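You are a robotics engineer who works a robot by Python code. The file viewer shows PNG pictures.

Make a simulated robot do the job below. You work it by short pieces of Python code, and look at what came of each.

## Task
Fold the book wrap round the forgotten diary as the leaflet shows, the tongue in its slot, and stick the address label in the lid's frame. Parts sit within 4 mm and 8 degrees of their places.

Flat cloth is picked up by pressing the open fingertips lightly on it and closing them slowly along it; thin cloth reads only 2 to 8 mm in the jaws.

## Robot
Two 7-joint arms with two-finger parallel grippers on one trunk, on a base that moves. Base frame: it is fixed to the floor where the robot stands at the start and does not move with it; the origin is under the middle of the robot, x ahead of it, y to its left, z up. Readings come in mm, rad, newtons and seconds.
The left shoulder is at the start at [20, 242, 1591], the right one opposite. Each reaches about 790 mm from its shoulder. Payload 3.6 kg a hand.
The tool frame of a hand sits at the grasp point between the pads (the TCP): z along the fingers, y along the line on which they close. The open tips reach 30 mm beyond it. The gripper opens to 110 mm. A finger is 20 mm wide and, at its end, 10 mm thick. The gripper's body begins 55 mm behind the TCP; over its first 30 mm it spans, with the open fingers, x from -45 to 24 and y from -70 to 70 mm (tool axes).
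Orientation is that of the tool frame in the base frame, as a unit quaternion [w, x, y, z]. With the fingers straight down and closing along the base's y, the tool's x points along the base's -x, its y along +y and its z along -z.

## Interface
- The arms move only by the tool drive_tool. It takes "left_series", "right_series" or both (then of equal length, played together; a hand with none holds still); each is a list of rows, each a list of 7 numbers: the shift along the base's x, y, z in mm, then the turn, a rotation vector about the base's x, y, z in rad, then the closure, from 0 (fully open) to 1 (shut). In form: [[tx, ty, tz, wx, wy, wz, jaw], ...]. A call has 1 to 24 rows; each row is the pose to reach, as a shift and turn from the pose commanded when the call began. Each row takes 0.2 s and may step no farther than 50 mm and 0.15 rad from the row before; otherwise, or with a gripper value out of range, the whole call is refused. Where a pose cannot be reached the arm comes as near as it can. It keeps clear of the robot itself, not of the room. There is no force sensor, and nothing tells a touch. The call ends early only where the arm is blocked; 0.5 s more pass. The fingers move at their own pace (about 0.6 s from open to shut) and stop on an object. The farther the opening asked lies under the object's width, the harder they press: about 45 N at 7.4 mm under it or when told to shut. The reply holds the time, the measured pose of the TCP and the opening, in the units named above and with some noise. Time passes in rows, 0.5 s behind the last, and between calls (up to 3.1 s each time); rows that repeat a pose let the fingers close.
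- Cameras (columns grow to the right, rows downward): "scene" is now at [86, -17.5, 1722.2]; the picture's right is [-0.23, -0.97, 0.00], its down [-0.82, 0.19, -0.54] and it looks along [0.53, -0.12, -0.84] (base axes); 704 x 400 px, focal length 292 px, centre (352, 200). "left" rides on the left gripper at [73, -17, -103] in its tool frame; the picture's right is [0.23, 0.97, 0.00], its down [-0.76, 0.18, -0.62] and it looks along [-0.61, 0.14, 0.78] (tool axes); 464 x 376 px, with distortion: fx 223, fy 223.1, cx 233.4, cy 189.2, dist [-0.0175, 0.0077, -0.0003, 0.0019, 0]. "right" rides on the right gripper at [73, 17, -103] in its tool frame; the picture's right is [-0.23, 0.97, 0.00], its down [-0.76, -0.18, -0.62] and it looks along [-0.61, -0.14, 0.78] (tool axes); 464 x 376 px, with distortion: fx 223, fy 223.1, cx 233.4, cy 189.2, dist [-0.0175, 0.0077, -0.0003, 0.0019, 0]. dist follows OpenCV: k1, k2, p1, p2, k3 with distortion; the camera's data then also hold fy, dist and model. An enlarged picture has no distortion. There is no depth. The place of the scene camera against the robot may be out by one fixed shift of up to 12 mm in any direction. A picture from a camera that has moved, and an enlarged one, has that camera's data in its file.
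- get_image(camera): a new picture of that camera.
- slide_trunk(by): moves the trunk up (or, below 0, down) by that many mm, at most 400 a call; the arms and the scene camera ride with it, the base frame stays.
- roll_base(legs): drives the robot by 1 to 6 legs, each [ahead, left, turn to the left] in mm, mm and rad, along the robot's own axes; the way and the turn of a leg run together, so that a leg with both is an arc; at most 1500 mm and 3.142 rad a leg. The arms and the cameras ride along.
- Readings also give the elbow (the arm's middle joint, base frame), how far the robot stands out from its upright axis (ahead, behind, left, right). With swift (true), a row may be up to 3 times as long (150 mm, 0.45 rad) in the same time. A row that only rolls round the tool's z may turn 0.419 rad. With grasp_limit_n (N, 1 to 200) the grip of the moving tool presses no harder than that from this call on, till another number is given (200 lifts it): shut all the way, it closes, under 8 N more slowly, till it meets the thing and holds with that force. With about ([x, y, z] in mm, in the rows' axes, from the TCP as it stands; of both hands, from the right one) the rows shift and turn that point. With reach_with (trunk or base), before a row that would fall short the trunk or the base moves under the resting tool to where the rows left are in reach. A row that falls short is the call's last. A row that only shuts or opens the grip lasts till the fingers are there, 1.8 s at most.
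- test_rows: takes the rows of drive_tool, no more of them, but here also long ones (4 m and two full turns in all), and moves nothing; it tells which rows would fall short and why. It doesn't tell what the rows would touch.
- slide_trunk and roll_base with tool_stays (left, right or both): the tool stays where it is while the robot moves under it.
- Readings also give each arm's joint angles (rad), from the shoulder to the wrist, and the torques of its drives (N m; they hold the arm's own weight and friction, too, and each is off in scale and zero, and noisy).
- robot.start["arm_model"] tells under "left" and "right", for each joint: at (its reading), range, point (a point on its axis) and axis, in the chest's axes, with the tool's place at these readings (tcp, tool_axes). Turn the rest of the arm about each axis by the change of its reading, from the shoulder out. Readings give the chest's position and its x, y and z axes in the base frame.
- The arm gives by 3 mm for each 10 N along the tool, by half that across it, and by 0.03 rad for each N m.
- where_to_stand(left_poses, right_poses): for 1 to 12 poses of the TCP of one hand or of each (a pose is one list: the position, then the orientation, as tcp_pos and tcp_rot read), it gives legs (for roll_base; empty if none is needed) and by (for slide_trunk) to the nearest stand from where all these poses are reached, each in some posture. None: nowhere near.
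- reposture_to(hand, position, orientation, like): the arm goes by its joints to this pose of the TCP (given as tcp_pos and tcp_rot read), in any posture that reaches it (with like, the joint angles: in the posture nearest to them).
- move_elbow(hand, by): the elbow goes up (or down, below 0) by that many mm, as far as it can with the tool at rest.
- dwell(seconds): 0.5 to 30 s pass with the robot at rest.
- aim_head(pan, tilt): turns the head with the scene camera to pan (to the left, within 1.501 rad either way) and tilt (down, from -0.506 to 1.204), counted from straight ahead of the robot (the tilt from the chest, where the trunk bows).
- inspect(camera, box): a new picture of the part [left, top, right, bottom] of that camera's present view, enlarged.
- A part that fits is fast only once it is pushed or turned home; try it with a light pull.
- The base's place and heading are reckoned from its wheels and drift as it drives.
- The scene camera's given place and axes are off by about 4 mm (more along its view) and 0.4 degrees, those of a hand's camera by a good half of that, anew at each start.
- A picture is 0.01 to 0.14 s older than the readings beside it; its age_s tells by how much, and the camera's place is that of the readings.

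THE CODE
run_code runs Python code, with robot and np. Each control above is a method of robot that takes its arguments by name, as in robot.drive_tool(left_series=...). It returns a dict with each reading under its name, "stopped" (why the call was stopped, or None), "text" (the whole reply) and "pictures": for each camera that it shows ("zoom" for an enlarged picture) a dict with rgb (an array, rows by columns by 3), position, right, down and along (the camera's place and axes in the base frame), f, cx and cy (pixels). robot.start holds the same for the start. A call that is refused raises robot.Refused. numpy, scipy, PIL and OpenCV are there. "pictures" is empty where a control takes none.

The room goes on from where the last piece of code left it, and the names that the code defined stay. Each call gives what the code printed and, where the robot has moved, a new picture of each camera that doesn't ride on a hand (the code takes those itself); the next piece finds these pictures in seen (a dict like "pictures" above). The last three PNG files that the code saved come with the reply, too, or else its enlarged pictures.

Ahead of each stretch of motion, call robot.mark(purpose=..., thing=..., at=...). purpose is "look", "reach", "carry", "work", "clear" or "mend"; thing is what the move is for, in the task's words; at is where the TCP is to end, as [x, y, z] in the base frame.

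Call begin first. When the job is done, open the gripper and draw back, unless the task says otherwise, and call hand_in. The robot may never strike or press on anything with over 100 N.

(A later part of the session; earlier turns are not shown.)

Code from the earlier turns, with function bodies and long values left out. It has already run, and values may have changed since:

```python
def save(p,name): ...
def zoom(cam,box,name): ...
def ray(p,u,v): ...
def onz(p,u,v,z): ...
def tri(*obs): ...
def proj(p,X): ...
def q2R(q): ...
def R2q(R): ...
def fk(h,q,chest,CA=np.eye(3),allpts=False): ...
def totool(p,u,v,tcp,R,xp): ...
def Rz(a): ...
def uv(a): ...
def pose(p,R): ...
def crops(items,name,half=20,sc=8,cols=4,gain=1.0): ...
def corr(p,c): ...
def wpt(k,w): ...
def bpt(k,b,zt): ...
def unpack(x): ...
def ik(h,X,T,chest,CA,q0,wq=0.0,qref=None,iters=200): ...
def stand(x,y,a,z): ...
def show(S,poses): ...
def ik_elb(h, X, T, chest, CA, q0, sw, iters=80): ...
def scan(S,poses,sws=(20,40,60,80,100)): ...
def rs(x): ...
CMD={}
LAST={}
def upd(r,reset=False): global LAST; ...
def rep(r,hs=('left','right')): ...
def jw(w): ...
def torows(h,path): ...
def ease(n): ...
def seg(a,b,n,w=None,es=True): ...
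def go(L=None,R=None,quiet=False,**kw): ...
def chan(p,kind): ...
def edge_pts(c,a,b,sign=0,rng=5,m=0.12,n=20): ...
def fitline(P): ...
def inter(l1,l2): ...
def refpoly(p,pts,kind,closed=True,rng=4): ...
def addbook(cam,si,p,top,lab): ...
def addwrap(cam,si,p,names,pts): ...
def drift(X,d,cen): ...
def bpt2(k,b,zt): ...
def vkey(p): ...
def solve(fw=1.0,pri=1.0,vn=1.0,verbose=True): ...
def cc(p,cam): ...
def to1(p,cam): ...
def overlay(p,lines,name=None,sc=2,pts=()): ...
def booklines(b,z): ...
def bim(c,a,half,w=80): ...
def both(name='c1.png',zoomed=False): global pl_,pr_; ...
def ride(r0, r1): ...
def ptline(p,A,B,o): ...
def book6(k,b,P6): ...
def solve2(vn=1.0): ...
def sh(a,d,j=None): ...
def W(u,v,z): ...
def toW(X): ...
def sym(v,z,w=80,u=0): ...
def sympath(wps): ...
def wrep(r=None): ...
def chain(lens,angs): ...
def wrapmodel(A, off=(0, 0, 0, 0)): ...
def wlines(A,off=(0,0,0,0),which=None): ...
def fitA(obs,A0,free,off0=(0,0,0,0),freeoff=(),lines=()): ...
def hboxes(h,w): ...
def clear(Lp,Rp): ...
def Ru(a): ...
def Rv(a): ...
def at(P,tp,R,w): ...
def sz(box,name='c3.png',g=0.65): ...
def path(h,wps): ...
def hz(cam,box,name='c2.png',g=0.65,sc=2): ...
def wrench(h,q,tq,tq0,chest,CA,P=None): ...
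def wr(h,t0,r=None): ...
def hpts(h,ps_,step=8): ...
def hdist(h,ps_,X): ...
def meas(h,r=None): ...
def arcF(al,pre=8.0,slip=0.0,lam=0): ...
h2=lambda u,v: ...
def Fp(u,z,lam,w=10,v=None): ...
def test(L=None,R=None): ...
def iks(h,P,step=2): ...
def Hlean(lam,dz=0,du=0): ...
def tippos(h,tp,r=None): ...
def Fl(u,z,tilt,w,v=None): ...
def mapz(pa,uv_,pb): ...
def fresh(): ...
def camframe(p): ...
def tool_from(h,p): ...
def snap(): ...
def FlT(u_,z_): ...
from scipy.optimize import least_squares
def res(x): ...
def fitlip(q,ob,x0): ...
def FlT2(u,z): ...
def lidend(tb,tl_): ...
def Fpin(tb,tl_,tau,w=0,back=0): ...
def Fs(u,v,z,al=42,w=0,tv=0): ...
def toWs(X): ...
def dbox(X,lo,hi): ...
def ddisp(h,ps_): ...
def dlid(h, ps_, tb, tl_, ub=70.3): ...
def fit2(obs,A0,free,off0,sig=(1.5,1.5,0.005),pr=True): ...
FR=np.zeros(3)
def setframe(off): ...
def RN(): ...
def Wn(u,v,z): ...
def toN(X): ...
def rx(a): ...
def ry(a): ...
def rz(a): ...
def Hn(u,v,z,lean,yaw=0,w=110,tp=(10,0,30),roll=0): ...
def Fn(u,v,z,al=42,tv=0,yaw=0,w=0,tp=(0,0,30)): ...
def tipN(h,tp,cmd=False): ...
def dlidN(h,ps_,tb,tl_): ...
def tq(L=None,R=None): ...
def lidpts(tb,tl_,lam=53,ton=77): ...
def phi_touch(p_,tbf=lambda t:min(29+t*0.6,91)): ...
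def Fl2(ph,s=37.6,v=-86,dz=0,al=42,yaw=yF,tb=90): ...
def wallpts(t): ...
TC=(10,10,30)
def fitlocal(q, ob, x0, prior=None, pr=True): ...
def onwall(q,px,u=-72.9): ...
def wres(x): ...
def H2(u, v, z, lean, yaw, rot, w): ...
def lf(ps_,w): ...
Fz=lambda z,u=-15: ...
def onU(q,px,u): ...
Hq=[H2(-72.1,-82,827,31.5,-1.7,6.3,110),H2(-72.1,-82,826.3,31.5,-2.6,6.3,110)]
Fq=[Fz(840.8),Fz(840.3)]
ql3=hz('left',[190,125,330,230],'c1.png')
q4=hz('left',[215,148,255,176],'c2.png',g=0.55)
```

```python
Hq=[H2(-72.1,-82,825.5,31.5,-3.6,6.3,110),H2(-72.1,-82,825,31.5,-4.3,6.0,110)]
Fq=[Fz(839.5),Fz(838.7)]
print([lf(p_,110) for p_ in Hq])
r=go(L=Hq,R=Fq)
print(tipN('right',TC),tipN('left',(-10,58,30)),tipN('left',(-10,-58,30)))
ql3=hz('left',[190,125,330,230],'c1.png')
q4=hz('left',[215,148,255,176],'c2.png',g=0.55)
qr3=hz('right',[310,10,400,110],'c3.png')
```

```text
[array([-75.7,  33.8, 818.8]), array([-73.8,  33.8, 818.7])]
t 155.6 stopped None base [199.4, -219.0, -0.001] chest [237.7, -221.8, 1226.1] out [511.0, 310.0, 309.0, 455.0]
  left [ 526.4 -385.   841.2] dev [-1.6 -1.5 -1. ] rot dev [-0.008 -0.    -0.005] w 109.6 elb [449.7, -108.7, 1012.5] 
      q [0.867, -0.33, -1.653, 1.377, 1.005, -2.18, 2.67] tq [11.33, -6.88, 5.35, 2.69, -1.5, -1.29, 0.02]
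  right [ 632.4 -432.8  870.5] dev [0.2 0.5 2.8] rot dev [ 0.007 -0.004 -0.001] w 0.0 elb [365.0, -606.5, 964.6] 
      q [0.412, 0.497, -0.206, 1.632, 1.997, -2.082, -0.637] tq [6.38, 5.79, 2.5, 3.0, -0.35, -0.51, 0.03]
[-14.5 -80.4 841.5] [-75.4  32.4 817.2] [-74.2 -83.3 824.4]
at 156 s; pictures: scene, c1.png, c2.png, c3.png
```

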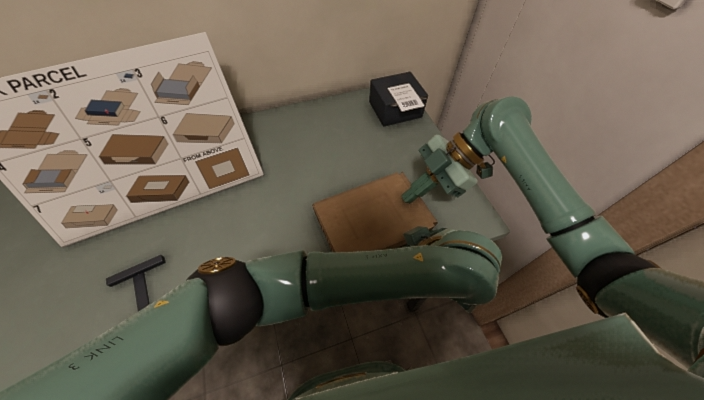

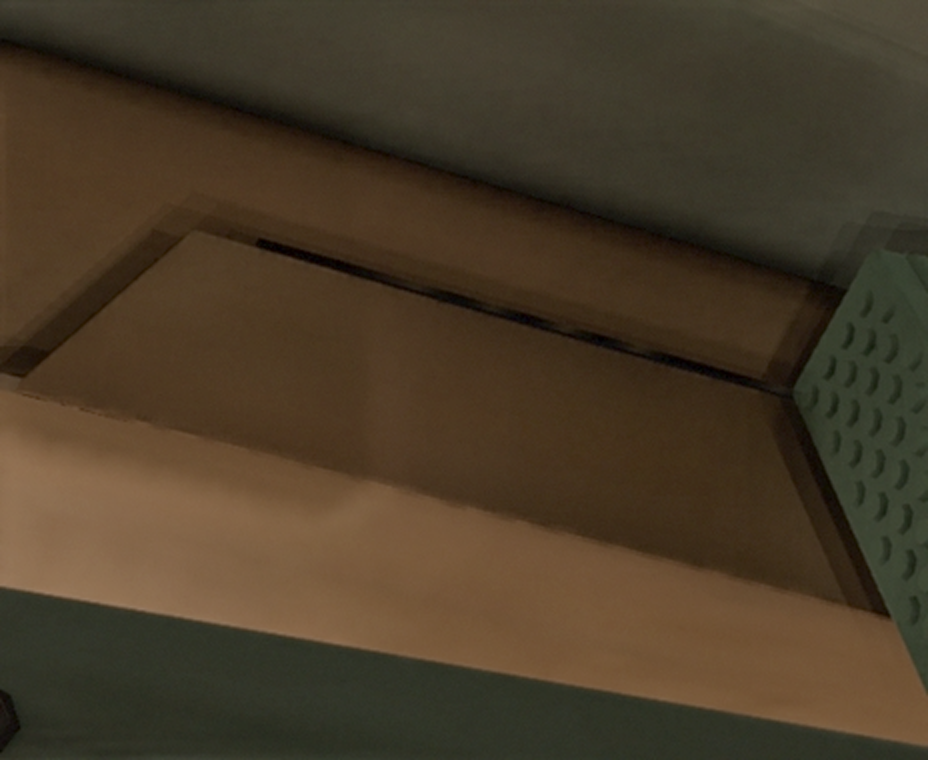

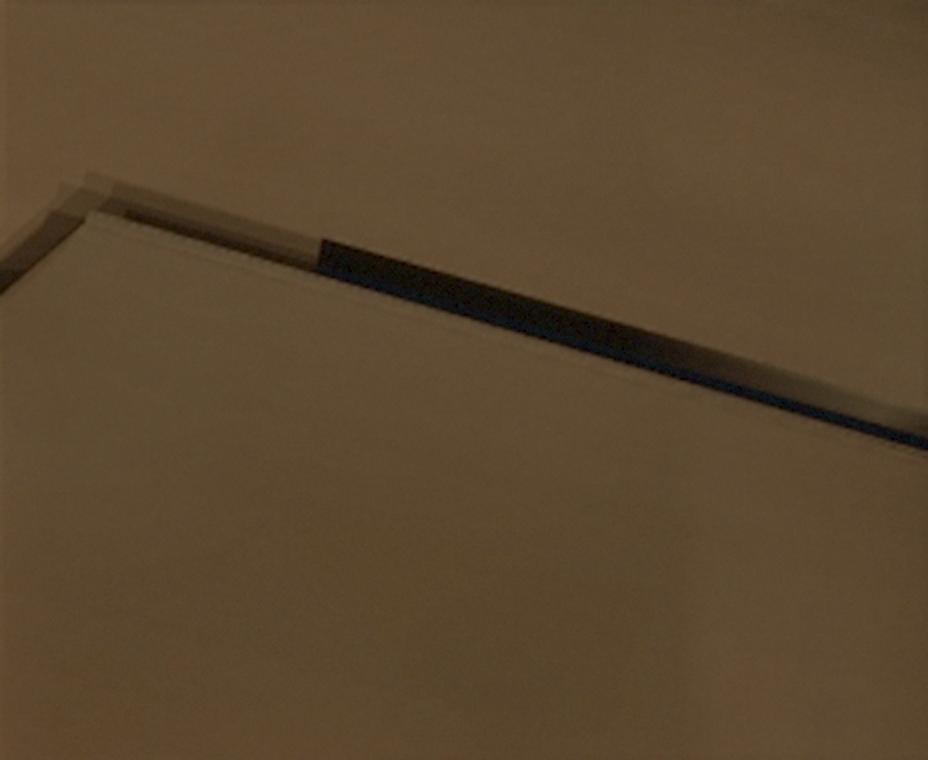

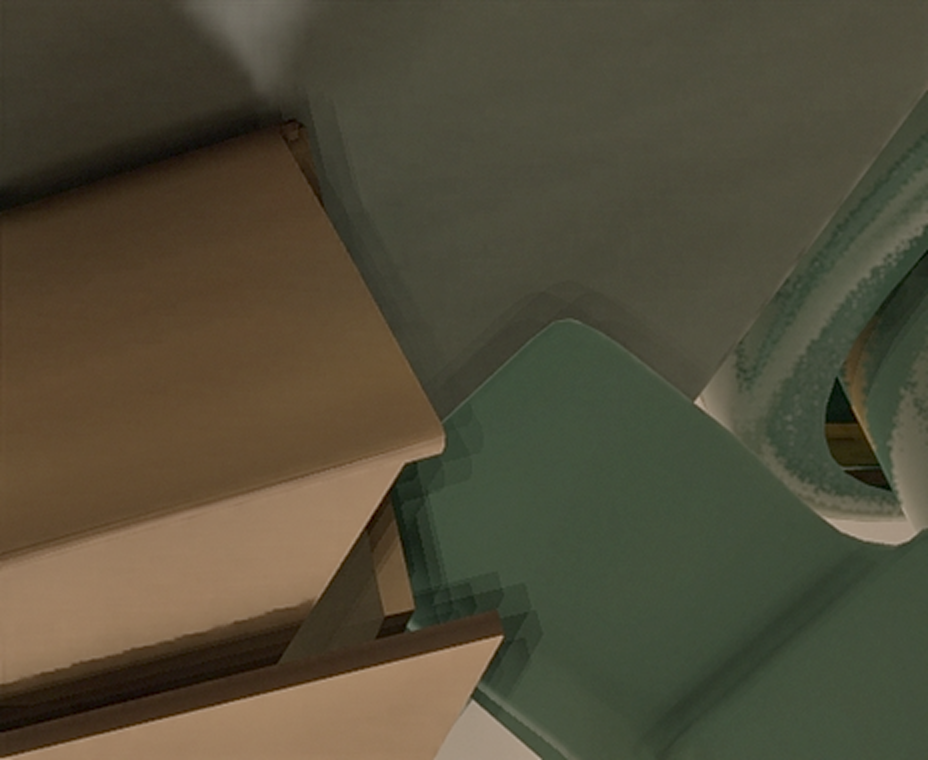

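```python
Hq=[H2(-72.6,-82,826,31.5,-4.0,4.6,110),H2(-74,-82,826.5,31.5,-3.6,3.0,110),H2(-75,-82,826.5,31.5,-4.2,2.7,110)]
Fq=[Fz(837),Fz(835.5),Fz(835)]
print([lf(p_,110) for p_ in Hq])
robot.mark(purpose='work',thing='tongue of the book wrap',at=[float(x) for x in Hq[-1][0]])
r=go(L=Hq,R=Fq)
print(tipN('right',TC),tipN('left',(-10,58,30)),tipN('left',(-10,-58,30)))
ql3=hz('left',[190,125,330,230],'c1.png')
qr3=hz('right',[310,10,400,110],'c3.png')
```

```text
[array([-72.4,  33.9, 821.1]), array([-71.9,  33.9, 823.3]), array([-71.2,  33.9, 823.6])]
t 156.5 stopped None base [199.4, -219.0, -0.001] chest [236.8, -222.4, 1223.8] out [511.0, 310.0, 310.0, 454.0]
  left [ 525.7 -385.4  844.3] dev [-2.  -2.4 -1.1] rot dev [-0.005  0.004  0.012] w 109.7 elb [451.8, -110.8, 1014.9] 
      q [0.871, -0.339, -1.648, 1.37, 1.03, -2.206, 2.641] tq [11.08, -6.87, 5.13, 2.7, -1.41, -1.11, -0.35]
  right [ 633.7 -433.1  869.8] dev [1.5 0.2 5.8] rot dev [ 0.009 -0.005 -0.002] w 0.0 elb [366.4, -606.9, 965.6] 
      q [0.412, 0.496, -0.204, 1.627, 1.995, -2.08, -0.644] tq [5.57, 4.3, 0.76, 1.89, -0.91, -0.73, 0.09]
[-13.3 -81.  840.9] [-74.4  32.2 822.2] [-76.8 -83.7 825.5]
at 157 s; pictures: scene, c1.png, c3.png
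```

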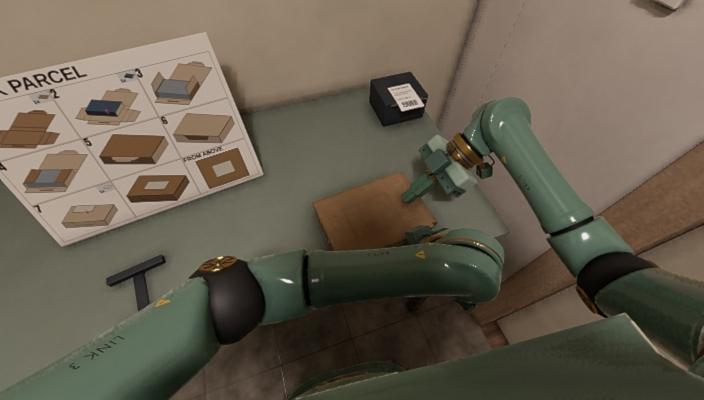

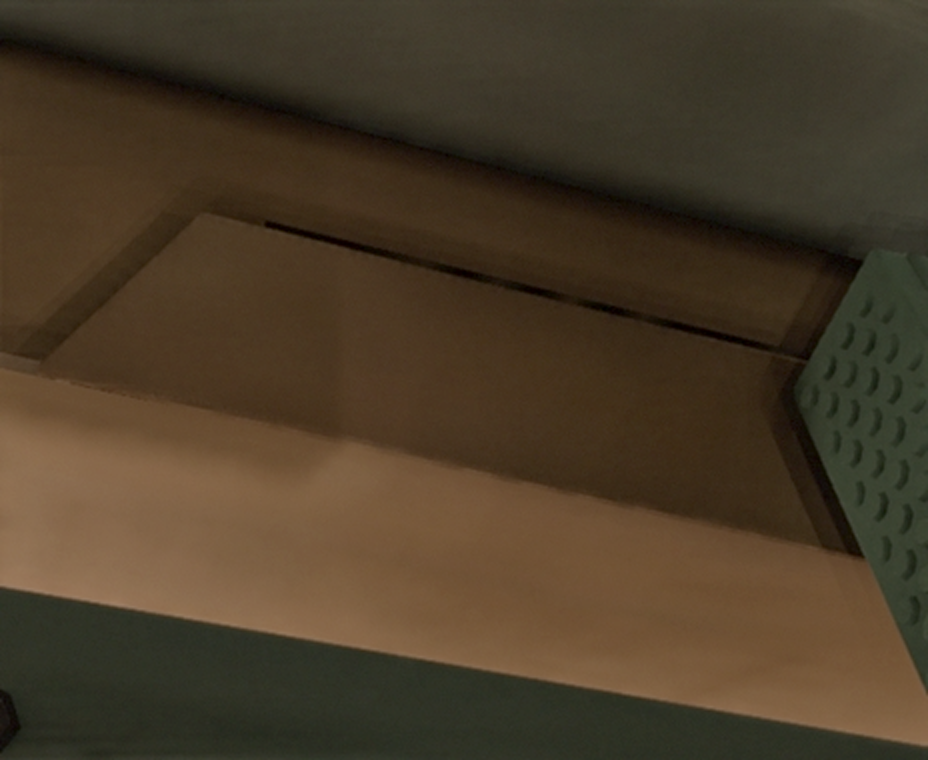

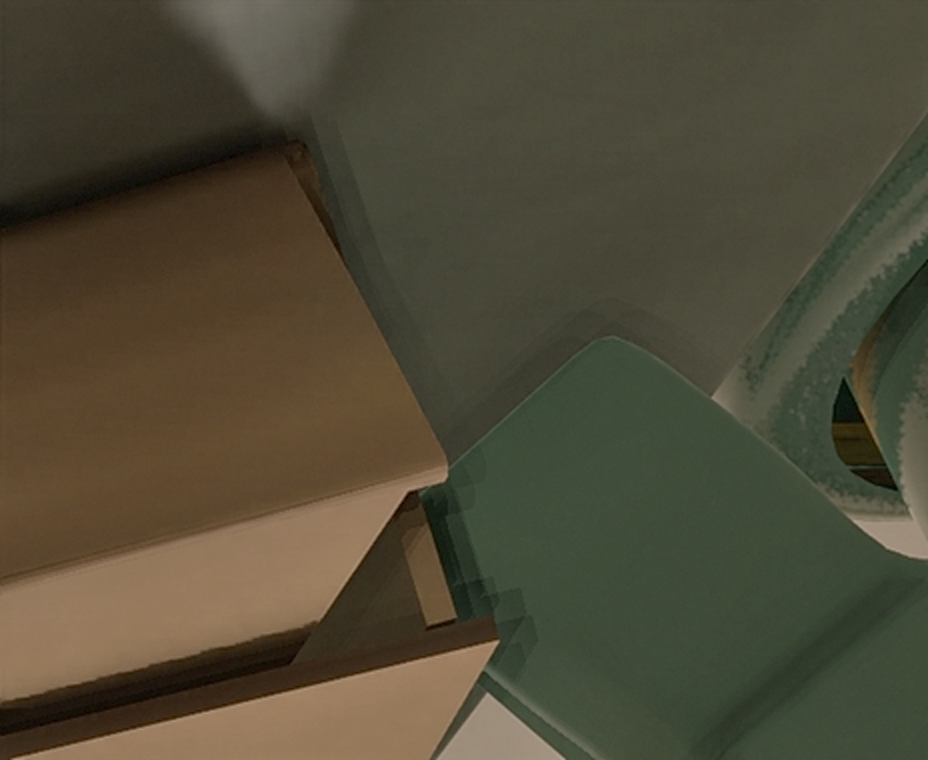

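```python
Hq=[H2(-75.5,-82,826.5,31.5,-5.2,2.5,110)]
print([lf(p_,110) for p_ in Hq])
r=go(L=Hq+Hq,quiet=True); print(LAST['left_joint torques'],tipN('left',(-10,58,30)))
Hb=[H2(-82,-78,828,31,-4,2,110),H2(-94,-66,833,30,-3,1,110),H2(-100,-56,838,30,-2,0,110)]
print(tq(L=Hb))
robot.mark(purpose='clear',thing='tongue of the book wrap',at=[float(x) for x in Hb[-1][0]])
r=go(L=Hb)
ql2=hz('left',[60,80,400,260],'c1.png',g=0.55)
qr=hz('right',[120,0,464,220],'c2.png')
ps=sz([305,150,455,260],'c3.png')
```

```text
[array([-69.3,  33.8, 823.9])]
[11.4, -6.74, 5.48, 2.42, -1.46, -1.27, -0.34] [-72.4  32.5 823.3]
every row is in reach
t 158.2 stopped None base [199.4, -219.0, -0.001] chest [237.3, -222.2, 1223.7] out [512.0, 310.0, 308.0, 454.0]
  left [ 498.9 -362.   859.5] dev [0.5 1.4 0.5] rot dev [-0.008 -0.001 -0.006] w 109.6 elb [440.3, -91.7, 993.5] 
      q [0.792, -0.278, -1.602, 1.55, 1.121, -2.443, 2.745] tq [7.61, -9.25, 4.57, 3.69, -0.36, -0.44, -0.01]
at 158 s; pictures: scene, c1.png, c2.png, c3.png
```

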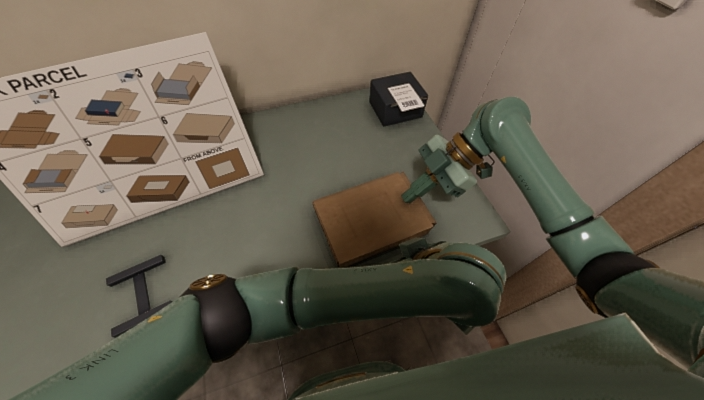

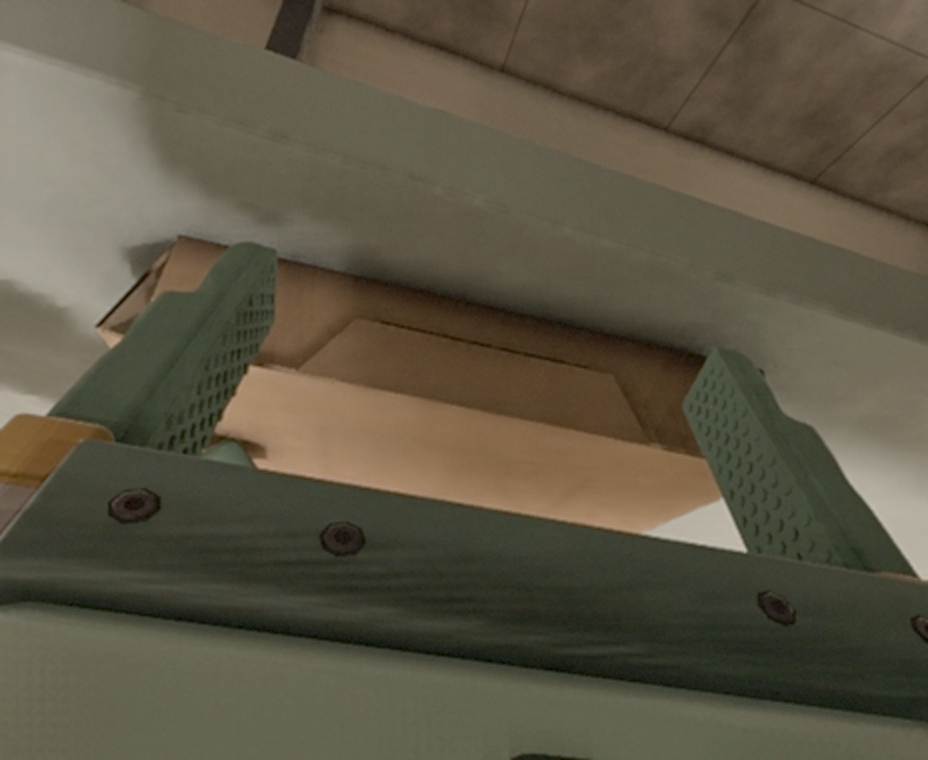

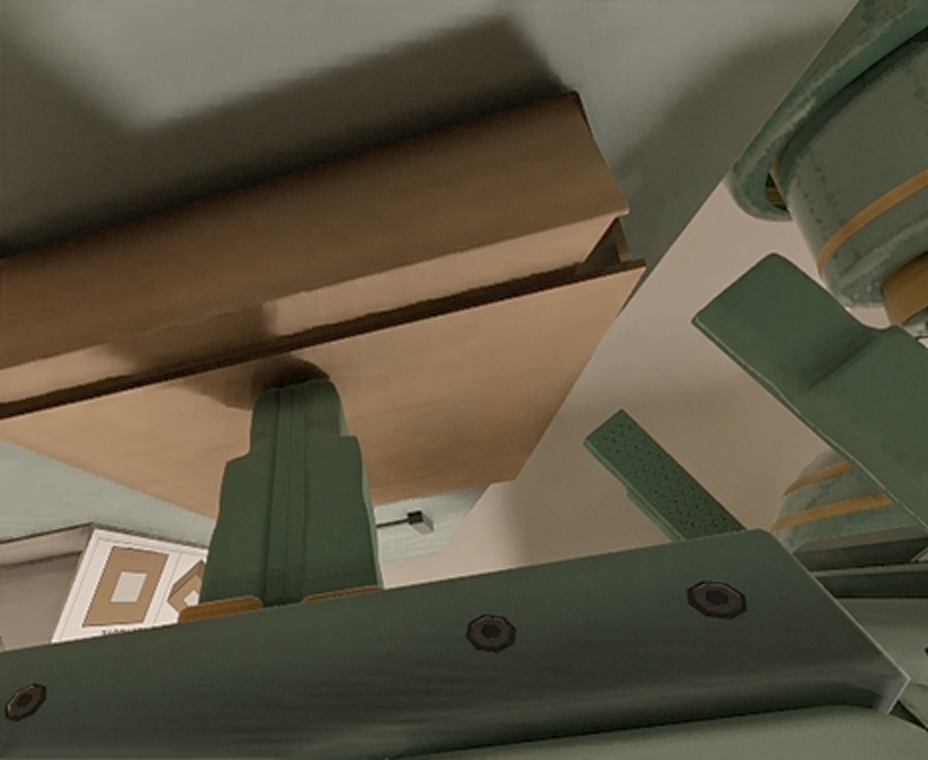

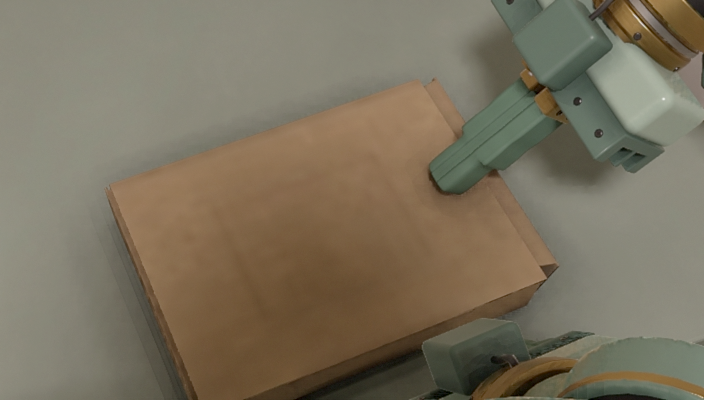

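```python
obs=[(ps,'lidFR',(546,277)),(ps,'backL',(109,187)),(ps,'backR',(418,80)),(ps,'sideRN',(558,265)),(ps,'sideRF',(434,79)),(ps,'sideLF',(106,191)),(ps,'baseNR',(528,303)),
(qr,'sideRN',h2(627,212)),(qr,'baseNR',h2(577,93)),(qr,'frontR',h2(626,259)),(qr,'lidFR',h2(644,263)),(qr,'lidFL',h2(514,480)),
(ql2,'baseNR',h2(178,237)),(ql2,'baseNL',h2(764,371)),(ql2,'sideRN',h2(97,326)),(ql2,'lip1R',h2(355,320)),(ql2,'lip1L',h2(612,375)),(ql2,'lip0R',h2(299,372)),(ql2,'lip0L',h2(654,446)),(ql2,'backL',h2(650,529))]
A,off=fit2(obs,[86,92,70,105,88,89,91,92,74],[0,2,4,5,6,7],(-16,-3,0.109),sig=(50,50,1))
setframe(off); print(FR)
```

```text
[np.float64(88.5), 92, np.float64(71.9), 105, np.float64(86.2), np.float64(90.3), np.float64(90.0), np.float64(98.8), 74] [-14.534  -2.575   0.078] 
 [  2.1   1.3  -1.1   2.7  -0.8  -1.    0.8   1.6  -1.7   0.1   1.1   3.1  -0.9  -0.2  -1.2  -1.1  -4.4  -0.8   0.9   3.    0.3   1.4   3.   -0.3   0.6  -1.8
   3.7  -2.9   1.1  -1.6   0.5   0.5   1.5   0.5   0.5  -0.6  -0.8  -2.5 -21.6  10.7   0.    0.   -0. ]
[ 619.15430974 -339.10987872    0.18773333]
at 158 s; pictures: none, as the robot has not moved
```

```python
TL=(10,0,30); TFr=(-10,0,30)
print(tipN('left',TL,True),tipN('right',TC,True))
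f0=tipN('right',TC,True); yF=-5+np.degrees(0.2187845-FR[2]); yH=-2+np.degrees(0.2187845-FR[2])
Hh=[Hn(u,v,z,l,y,110,TL) for u,v,z,l,y in [(-113,6,846,29,yH),(-90,13,856,27,-1),(-60,19,855,25,-2),(-43,22,847,24,-2),(-40,22,840,24,-2),(-40,22,837,24,-2)]]
F0=tuple(CMD['right'])
Fw=[Fn(f0[0],f0[1]-2,845,42,0,yF,0,TC),Fn(-5,-98,862,42,0,-2,0,TFr),Fn(-2,-117,850,42,0,-1,0,TFr),Fn(0,-120,833,42,0,0,0,TFr),Fn(0,-112,828,42,0,0,0,TFr),Fn(0,-104,829,42,0,0,0,TFr),Fn(0,-98,829.3,42,0,0,0,TFr),Fn(0,-94,829,42,0,0,0,TFr)]
Lr=Hh+[Hh[-1]]*7; Rr=[F0]*5+Fw
print(tq(L=Lr,R=Rr)); clear(Lr,Rr); iks('right',Fw)
def dparcel(h,ps_): return round(dbox(toN(hpts(h,ps_)),(-78.5,-100,790),(73,101,842.4)),1)
print([dparcel('left',p_) for p_ in Hh],[dparcel('right',p_) for p_ in Fw],[round(dbox(toN(hpts('right',p_)),(-72,-113,790),(73,-100,838)),1) for p_ in Fw])
```

```text
[-116.9   -1.3  828. ] [-14.  -81.7 835. ]
every row is in reach
hand-hand [66, 57, 40, 28, 26, 30, 54, 74, 79, 72, 64, 58, 55]
0 [ 0.42  0.51 -0.22  1.63  2.01 -2.09 -0.62] 0.0 elb [ 368. -610.  968.] wr [ 649. -561. 1015.]
2 [ 0.47  0.55 -0.19  1.48  2.09 -2.16 -0.74] 0.0 elb [ 377. -623.  980.] wr [ 665. -607. 1007.]
4 [ 0.47  0.51 -0.18  1.41  2.03 -2.15 -0.81] 0.0 elb [ 380. -610.  973.] wr [ 669. -601.  985.]
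6 [ 0.46  0.49 -0.2   1.45  2.01 -2.14 -0.79] 0.0 elb [ 378. -606.  970.] wr [ 666. -587.  986.]
7 [ 0.46  0.49 -0.2   1.46  2.01 -2.13 -0.78] 0.0 elb [ 377. -604.  969.] wr [ 666. -583.  986.]
[np.float64(21.4), np.float64(17.1), np.float64(12.6), np.float64(4.6), np.float64(0.0), np.float64(0.0)] [np.float64(2.6), np.float64(13.9), np.float64(18.5), np.float64(20.0), np.float64(12.0), np.float64(4.0), np.float64(0.0), np.float64(0.0)] [np.float64(16.5), np.float64(10.6), np.float64(12.4), np.float64(7.0), np.float64(0.0), np.float64(0.0), np.float64(0.0), np.float64(0.0)]
at 158 s; pictures: scene
```

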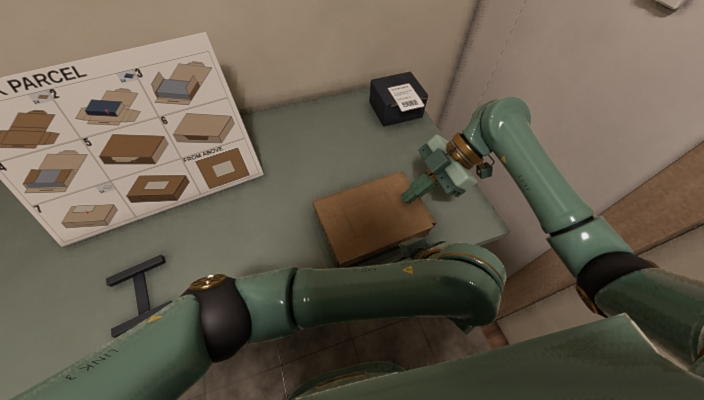

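```python
robot.mark(purpose='work',thing='right side wall of the book wrap',at=[float(x) for x in Fw[-1][0]])
r=go(L=Lr,R=Rr)
print(tipN('right',TFr),tipN('left',TL))
qr=hz('right',[20,20,464,240],'c2.png')
ps=sz([305,150,455,260],'c3.png')
```

```text
t 161.2 stopped None base [199.5, -219.1, -0.001] chest [238.4, -223.0, 1224.8] out [530.0, 309.0, 302.0, 450.0]
  left [ 572.3 -325.1  872.4] dev [-0.4  0.3  3.9] rot dev [ 0.003 -0.003  0.007] w 109.5 elb [474.9, -54.4, 1008.6] 
      q [0.897, -0.138, -1.431, 1.578, 1.18, -2.297, 2.473] tq [6.83, -5.99, 2.39, 2.41, 0.53, 1.2, -0.12]
  right [ 642.6 -463.1  844.9] dev [ 0.8 -4.6  0.3] rot dev [-0.014 -0.004 -0.004] w 0.0 elb [377.7, -605.4, 967.5] 
      q [0.452, 0.485, -0.183, 1.463, 1.998, -2.154, -0.773] tq [9.04, -2.25, 0.18, 7.1, 3.0, 1.89, 0.09]
[  0.  -98.9 828.9] [-40.2  22.5 840.9]
at 161 s; pictures: scene, c2.png, c3.png
```

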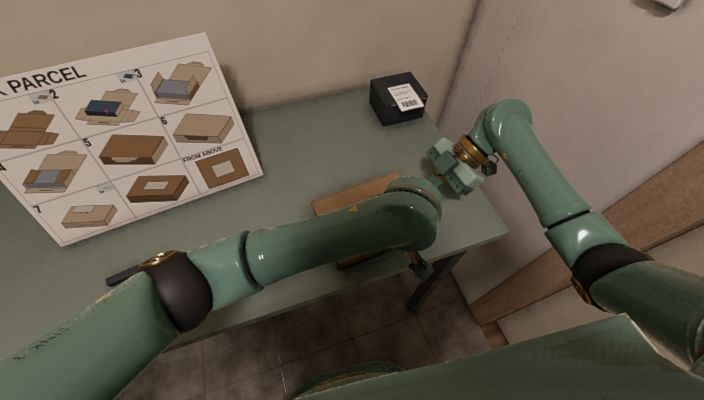

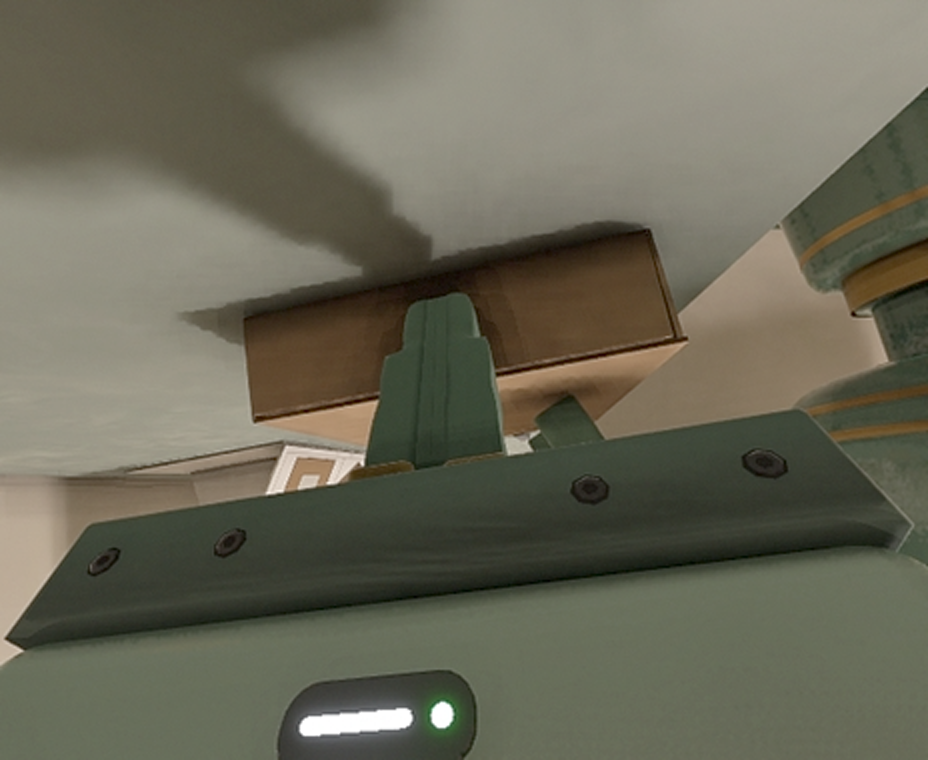

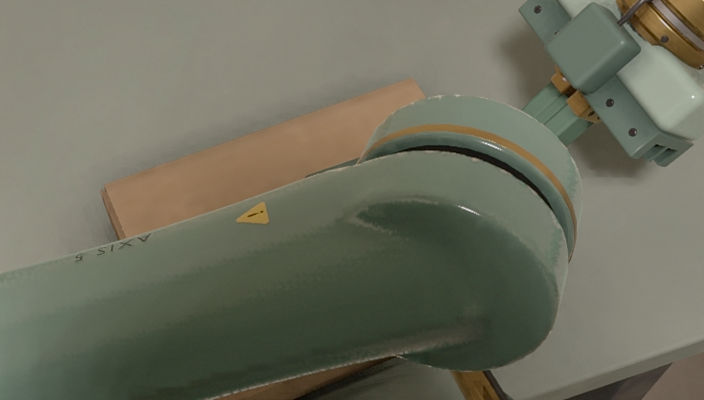

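```python
qa=hz('right',[115,100,195,170],'c1.png',g=0.55)
qb=hz('right',[300,50,380,130],'c2.png',g=0.55)
both('c3.png')
```

```text
at 161 s; pictures: c1.png, c2.png, c3.png
```

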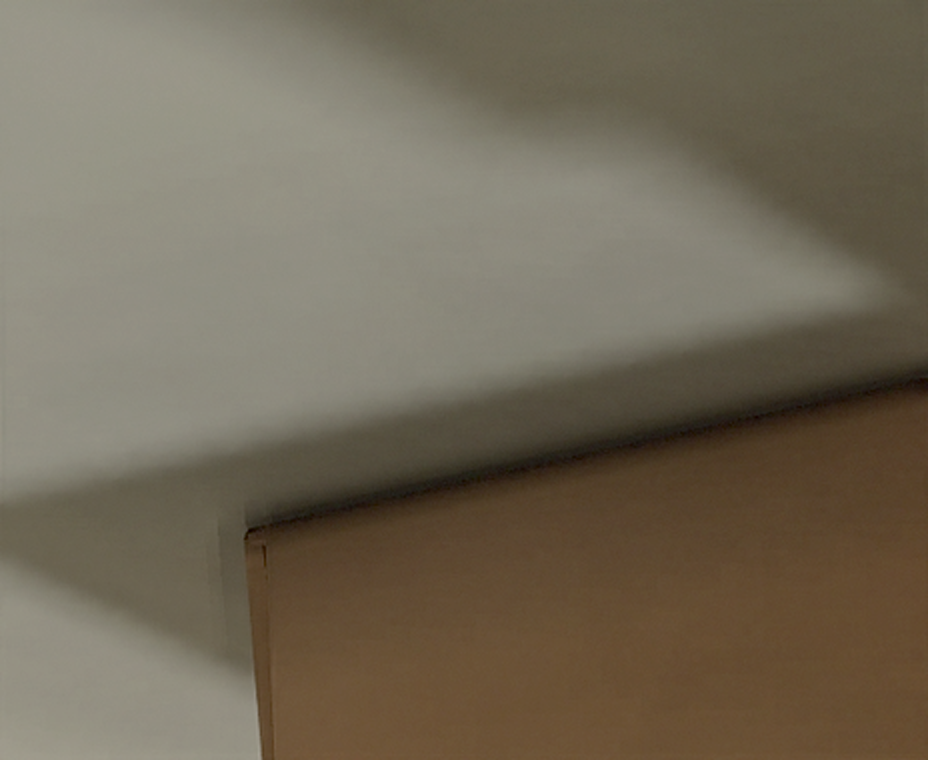

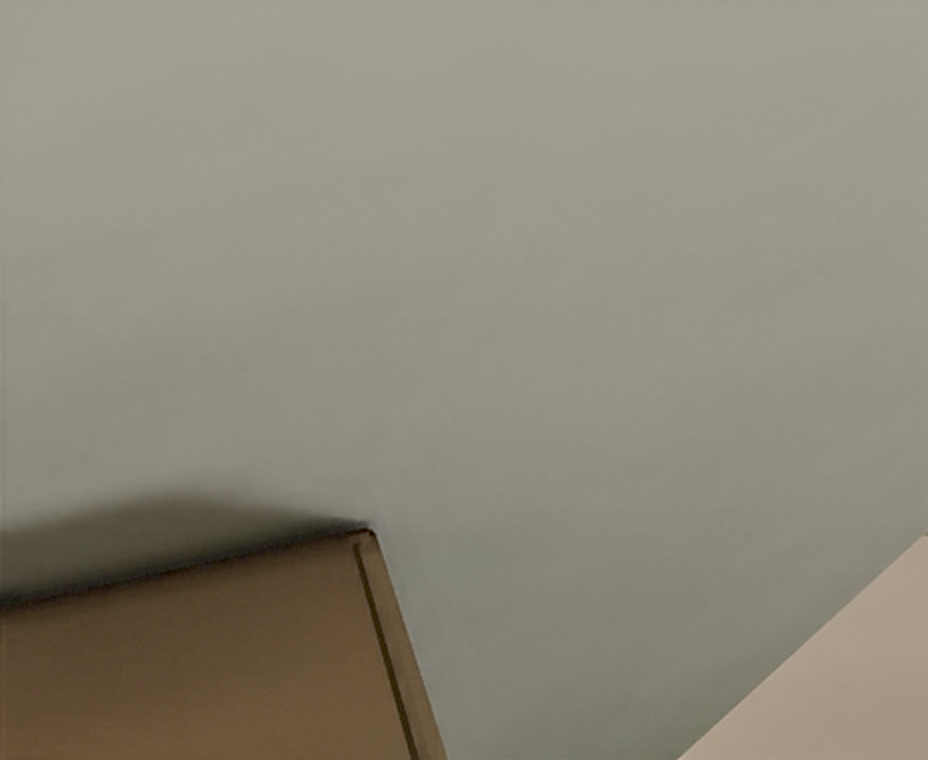

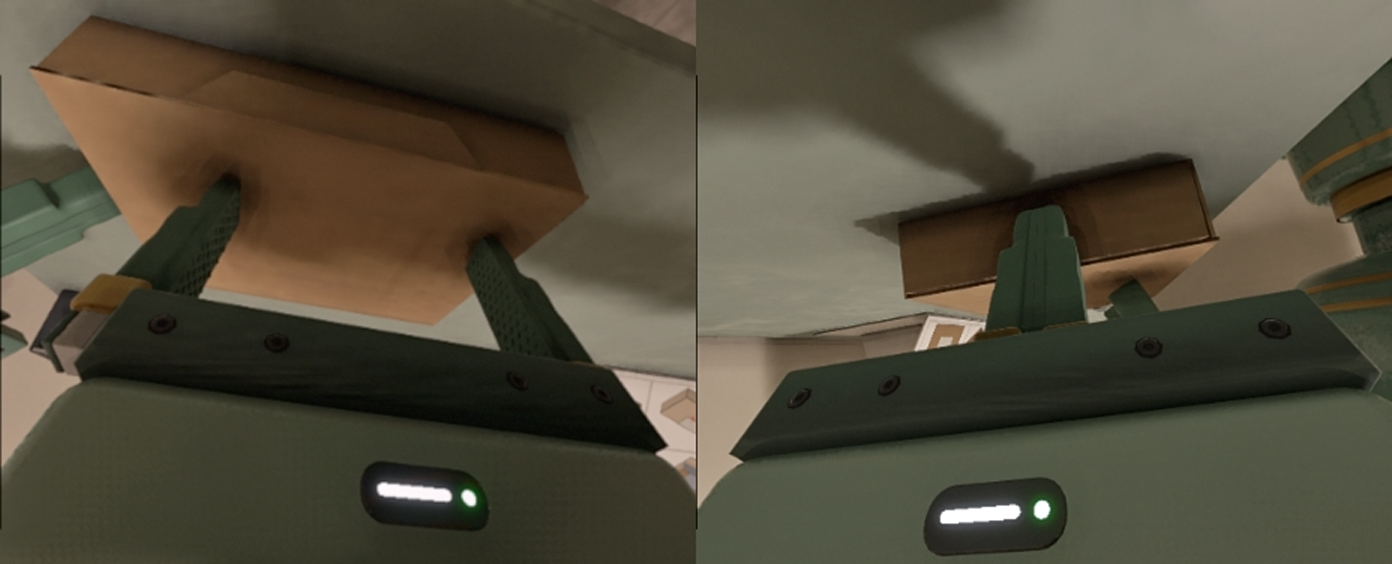

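```python
qa=hz('right',[125,175,165,208],'c1.png',g=0.55)
qb=hz('right',[320,140,360,173],'c2.png',g=0.55)
```

```text
at 161 s; pictures: c1.png, c2.png
```

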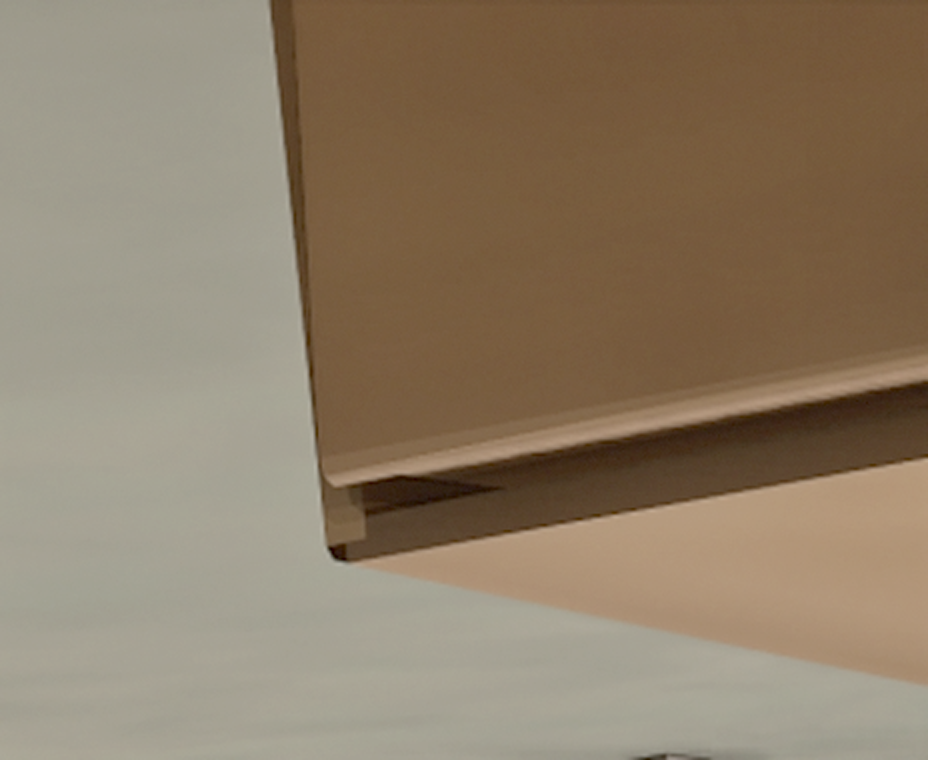

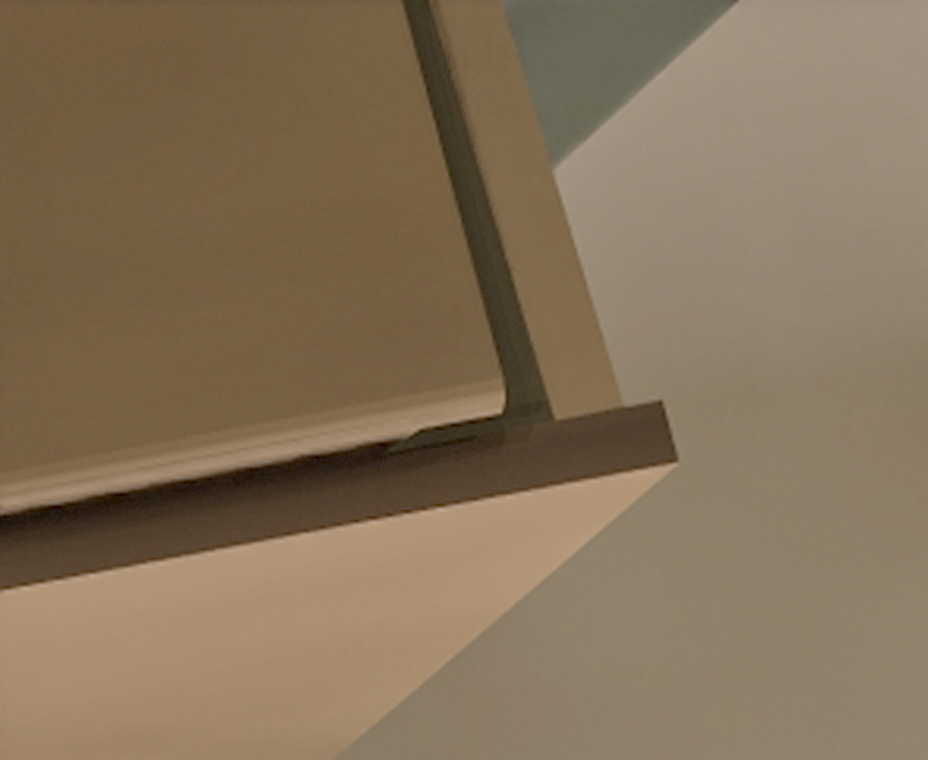

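```python
qa0=hz('right',[115,100,195,170],'c3.png',g=0.55); qb0=hz('right',[300,50,380,130],'c3.png',g=0.55)
# all from the same camera pose: use rays relative to qa's camera data
def PX(q,p): return np.array(h2(*p))
O=[('swb_B',qa0,(267,527)),('swb_F',qb0,(353,535)),('swt_B',qa,(322,470)),('swt_F',qb,(503,385)),
   ('bw_b',qa0,(245,537)),('bw_t',qa,(327,546)),('fw_b',qb0,(374,536)),('lid_Ft',qb,(678,462)),('lid_Fb',qb,(662,401)),('lid_Bt',qa,(346,561)),('fw_t',qb,(623,405))]
def model(x):
    du,dv,dz,yw,al,hl,tb,tf,lz=x; a=np.radians(al); b=np.radians(tb); f=np.radians(tf); d={}
    for k,s_ in (('swb',0),('swt',36.85)):
        for e_,sg in (('B',1),('F',-1)): d[k+'_'+e_]=(sg*hl,-100.1-s_*np.cos(a)-np.sin(a),800.6+s_*np.sin(a)-np.cos(a))
    d['bw_b']=(72.9,-99.6,800.6); hb=np.array([71.9+40.8*np.cos(b),800.6+40.8*np.sin(b)])
    d['bw_t']=(hb[0]+1,-99.6,hb[1]); d['lid_Bt']=(hb[0],-99.6,hb[1]+1)
    d['lid_Ft']=(hb[0]-148.9,-99.6,lz+1); d['lid_Fb']=(hb[0]-148.9,-99.6,lz-1)
    d['fw_b']=(-72.9,-99.6,800.6); d['fw_t']=(-72.9-39.2*np.cos(f),-99.6,800.6+39.2*np.sin(f))
    return {k:Wn(v[0]+du-yw*v[1],v[1]+dv+yw*v[0],v[2]+dz) for k,v in d.items()}
def res(x):
    d=model(x); r=[]
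    for k,q,p_ in O:
        X=d[k]+(np.array(q['position'])-np.array(qa['position']))
        r+=list((np.array(proj(q,X))-PX(q,p_))/q['f']*150)
    return np.array(r)
s=least_squares(res,[0,0,0,0,90,70.4,91,88,841]); print(s.x.round(2)); print(res(s.x).round(2))
print([ (np.array(q['position']).round(1)) for q in (qa,qb,qa0,qb0)])
```

```text
[  2.39   0.84  -0.28  -0.02  90.77  71.94  89.39  86.34 839.86]
[-0.63 -0.66  0.08 -0.45  0.39 -0.76 -0.18 -0.38  0.74 -0.67 -0.15  0.86 -0.85  0.04  0.14  0.04  0.09 -0.1   0.2   1.16  0.21  0.84]
[array([ 646.3, -587.6,  875.5]), array([ 646.3, -587.6,  875.5]), array([ 646.3, -587.6,  875.5]), array([ 646.3, -587.6,  875.5])]
at 161 s; pictures: c3.png
```

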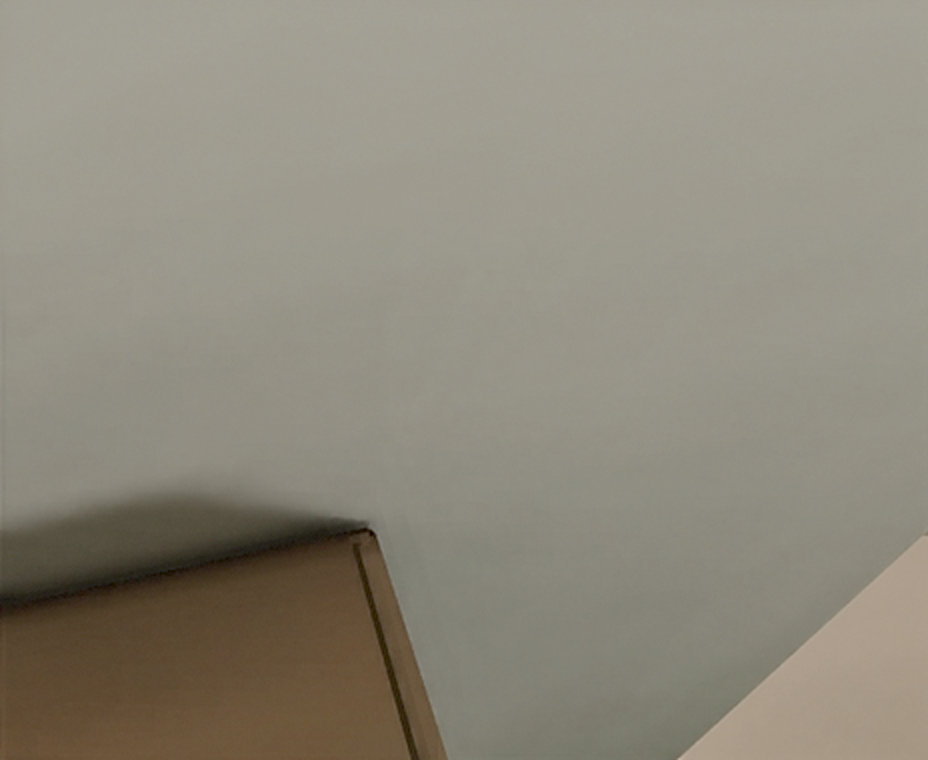

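```python
Lr=[Hn(u,22,837,24,-2,110,TL) for u in (-40,-39,-38,-37.2,-37.2,-37.2)]
Rr=[Fn(0,v,829,42,0,0,0,TFr) for v in (-97.3,-97.3,-97.3,-97,-95,-93.5)]
r=go(L=Lr,R=Rr)
print(tipN('right',TFr),tipN('left',TL))
qr=hz('right',[110,100,380,230],'c3.png')
qa=hz('right',[125,175,165,208],'c1.png',g=0.55)
qb=hz('right',[320,140,360,173],'c2.png',g=0.55)
```

```text
t 162.7 stopped None base [199.4, -219.1, -0.001] chest [237.5, -222.5, 1223.3] out [529.0, 310.0, 302.0, 451.0]
  left [ 573.5 -325.6  872.1] dev [-2.  -0.7  3.6] rot dev [-0.     0.     0.003] w 109.4 elb [476.9, -49.6, 1011.3] 
      q [0.899, -0.136, -1.428, 1.574, 1.182, -2.286, 2.461] tq [8.52, -4.0, 2.82, 1.08, -0.37, 0.84, -0.16]
  right [ 641.8 -463.   845.4] dev [ 0.1 -5.   0.8] rot dev [-0.013 -0.002 -0.003] w 0.0 elb [377.2, -603.1, 969.3] 
      q [0.452, 0.489, -0.187, 1.47, 2.002, -2.152, -0.77] tq [10.44, -0.34, 0.8, 7.14, 2.81, 1.72, 0.08]
[ -0.8 -98.6 829.4] [-39.3  21.7 840.6]
at 163 s; pictures: scene, c3.png, c1.png, c2.png
```

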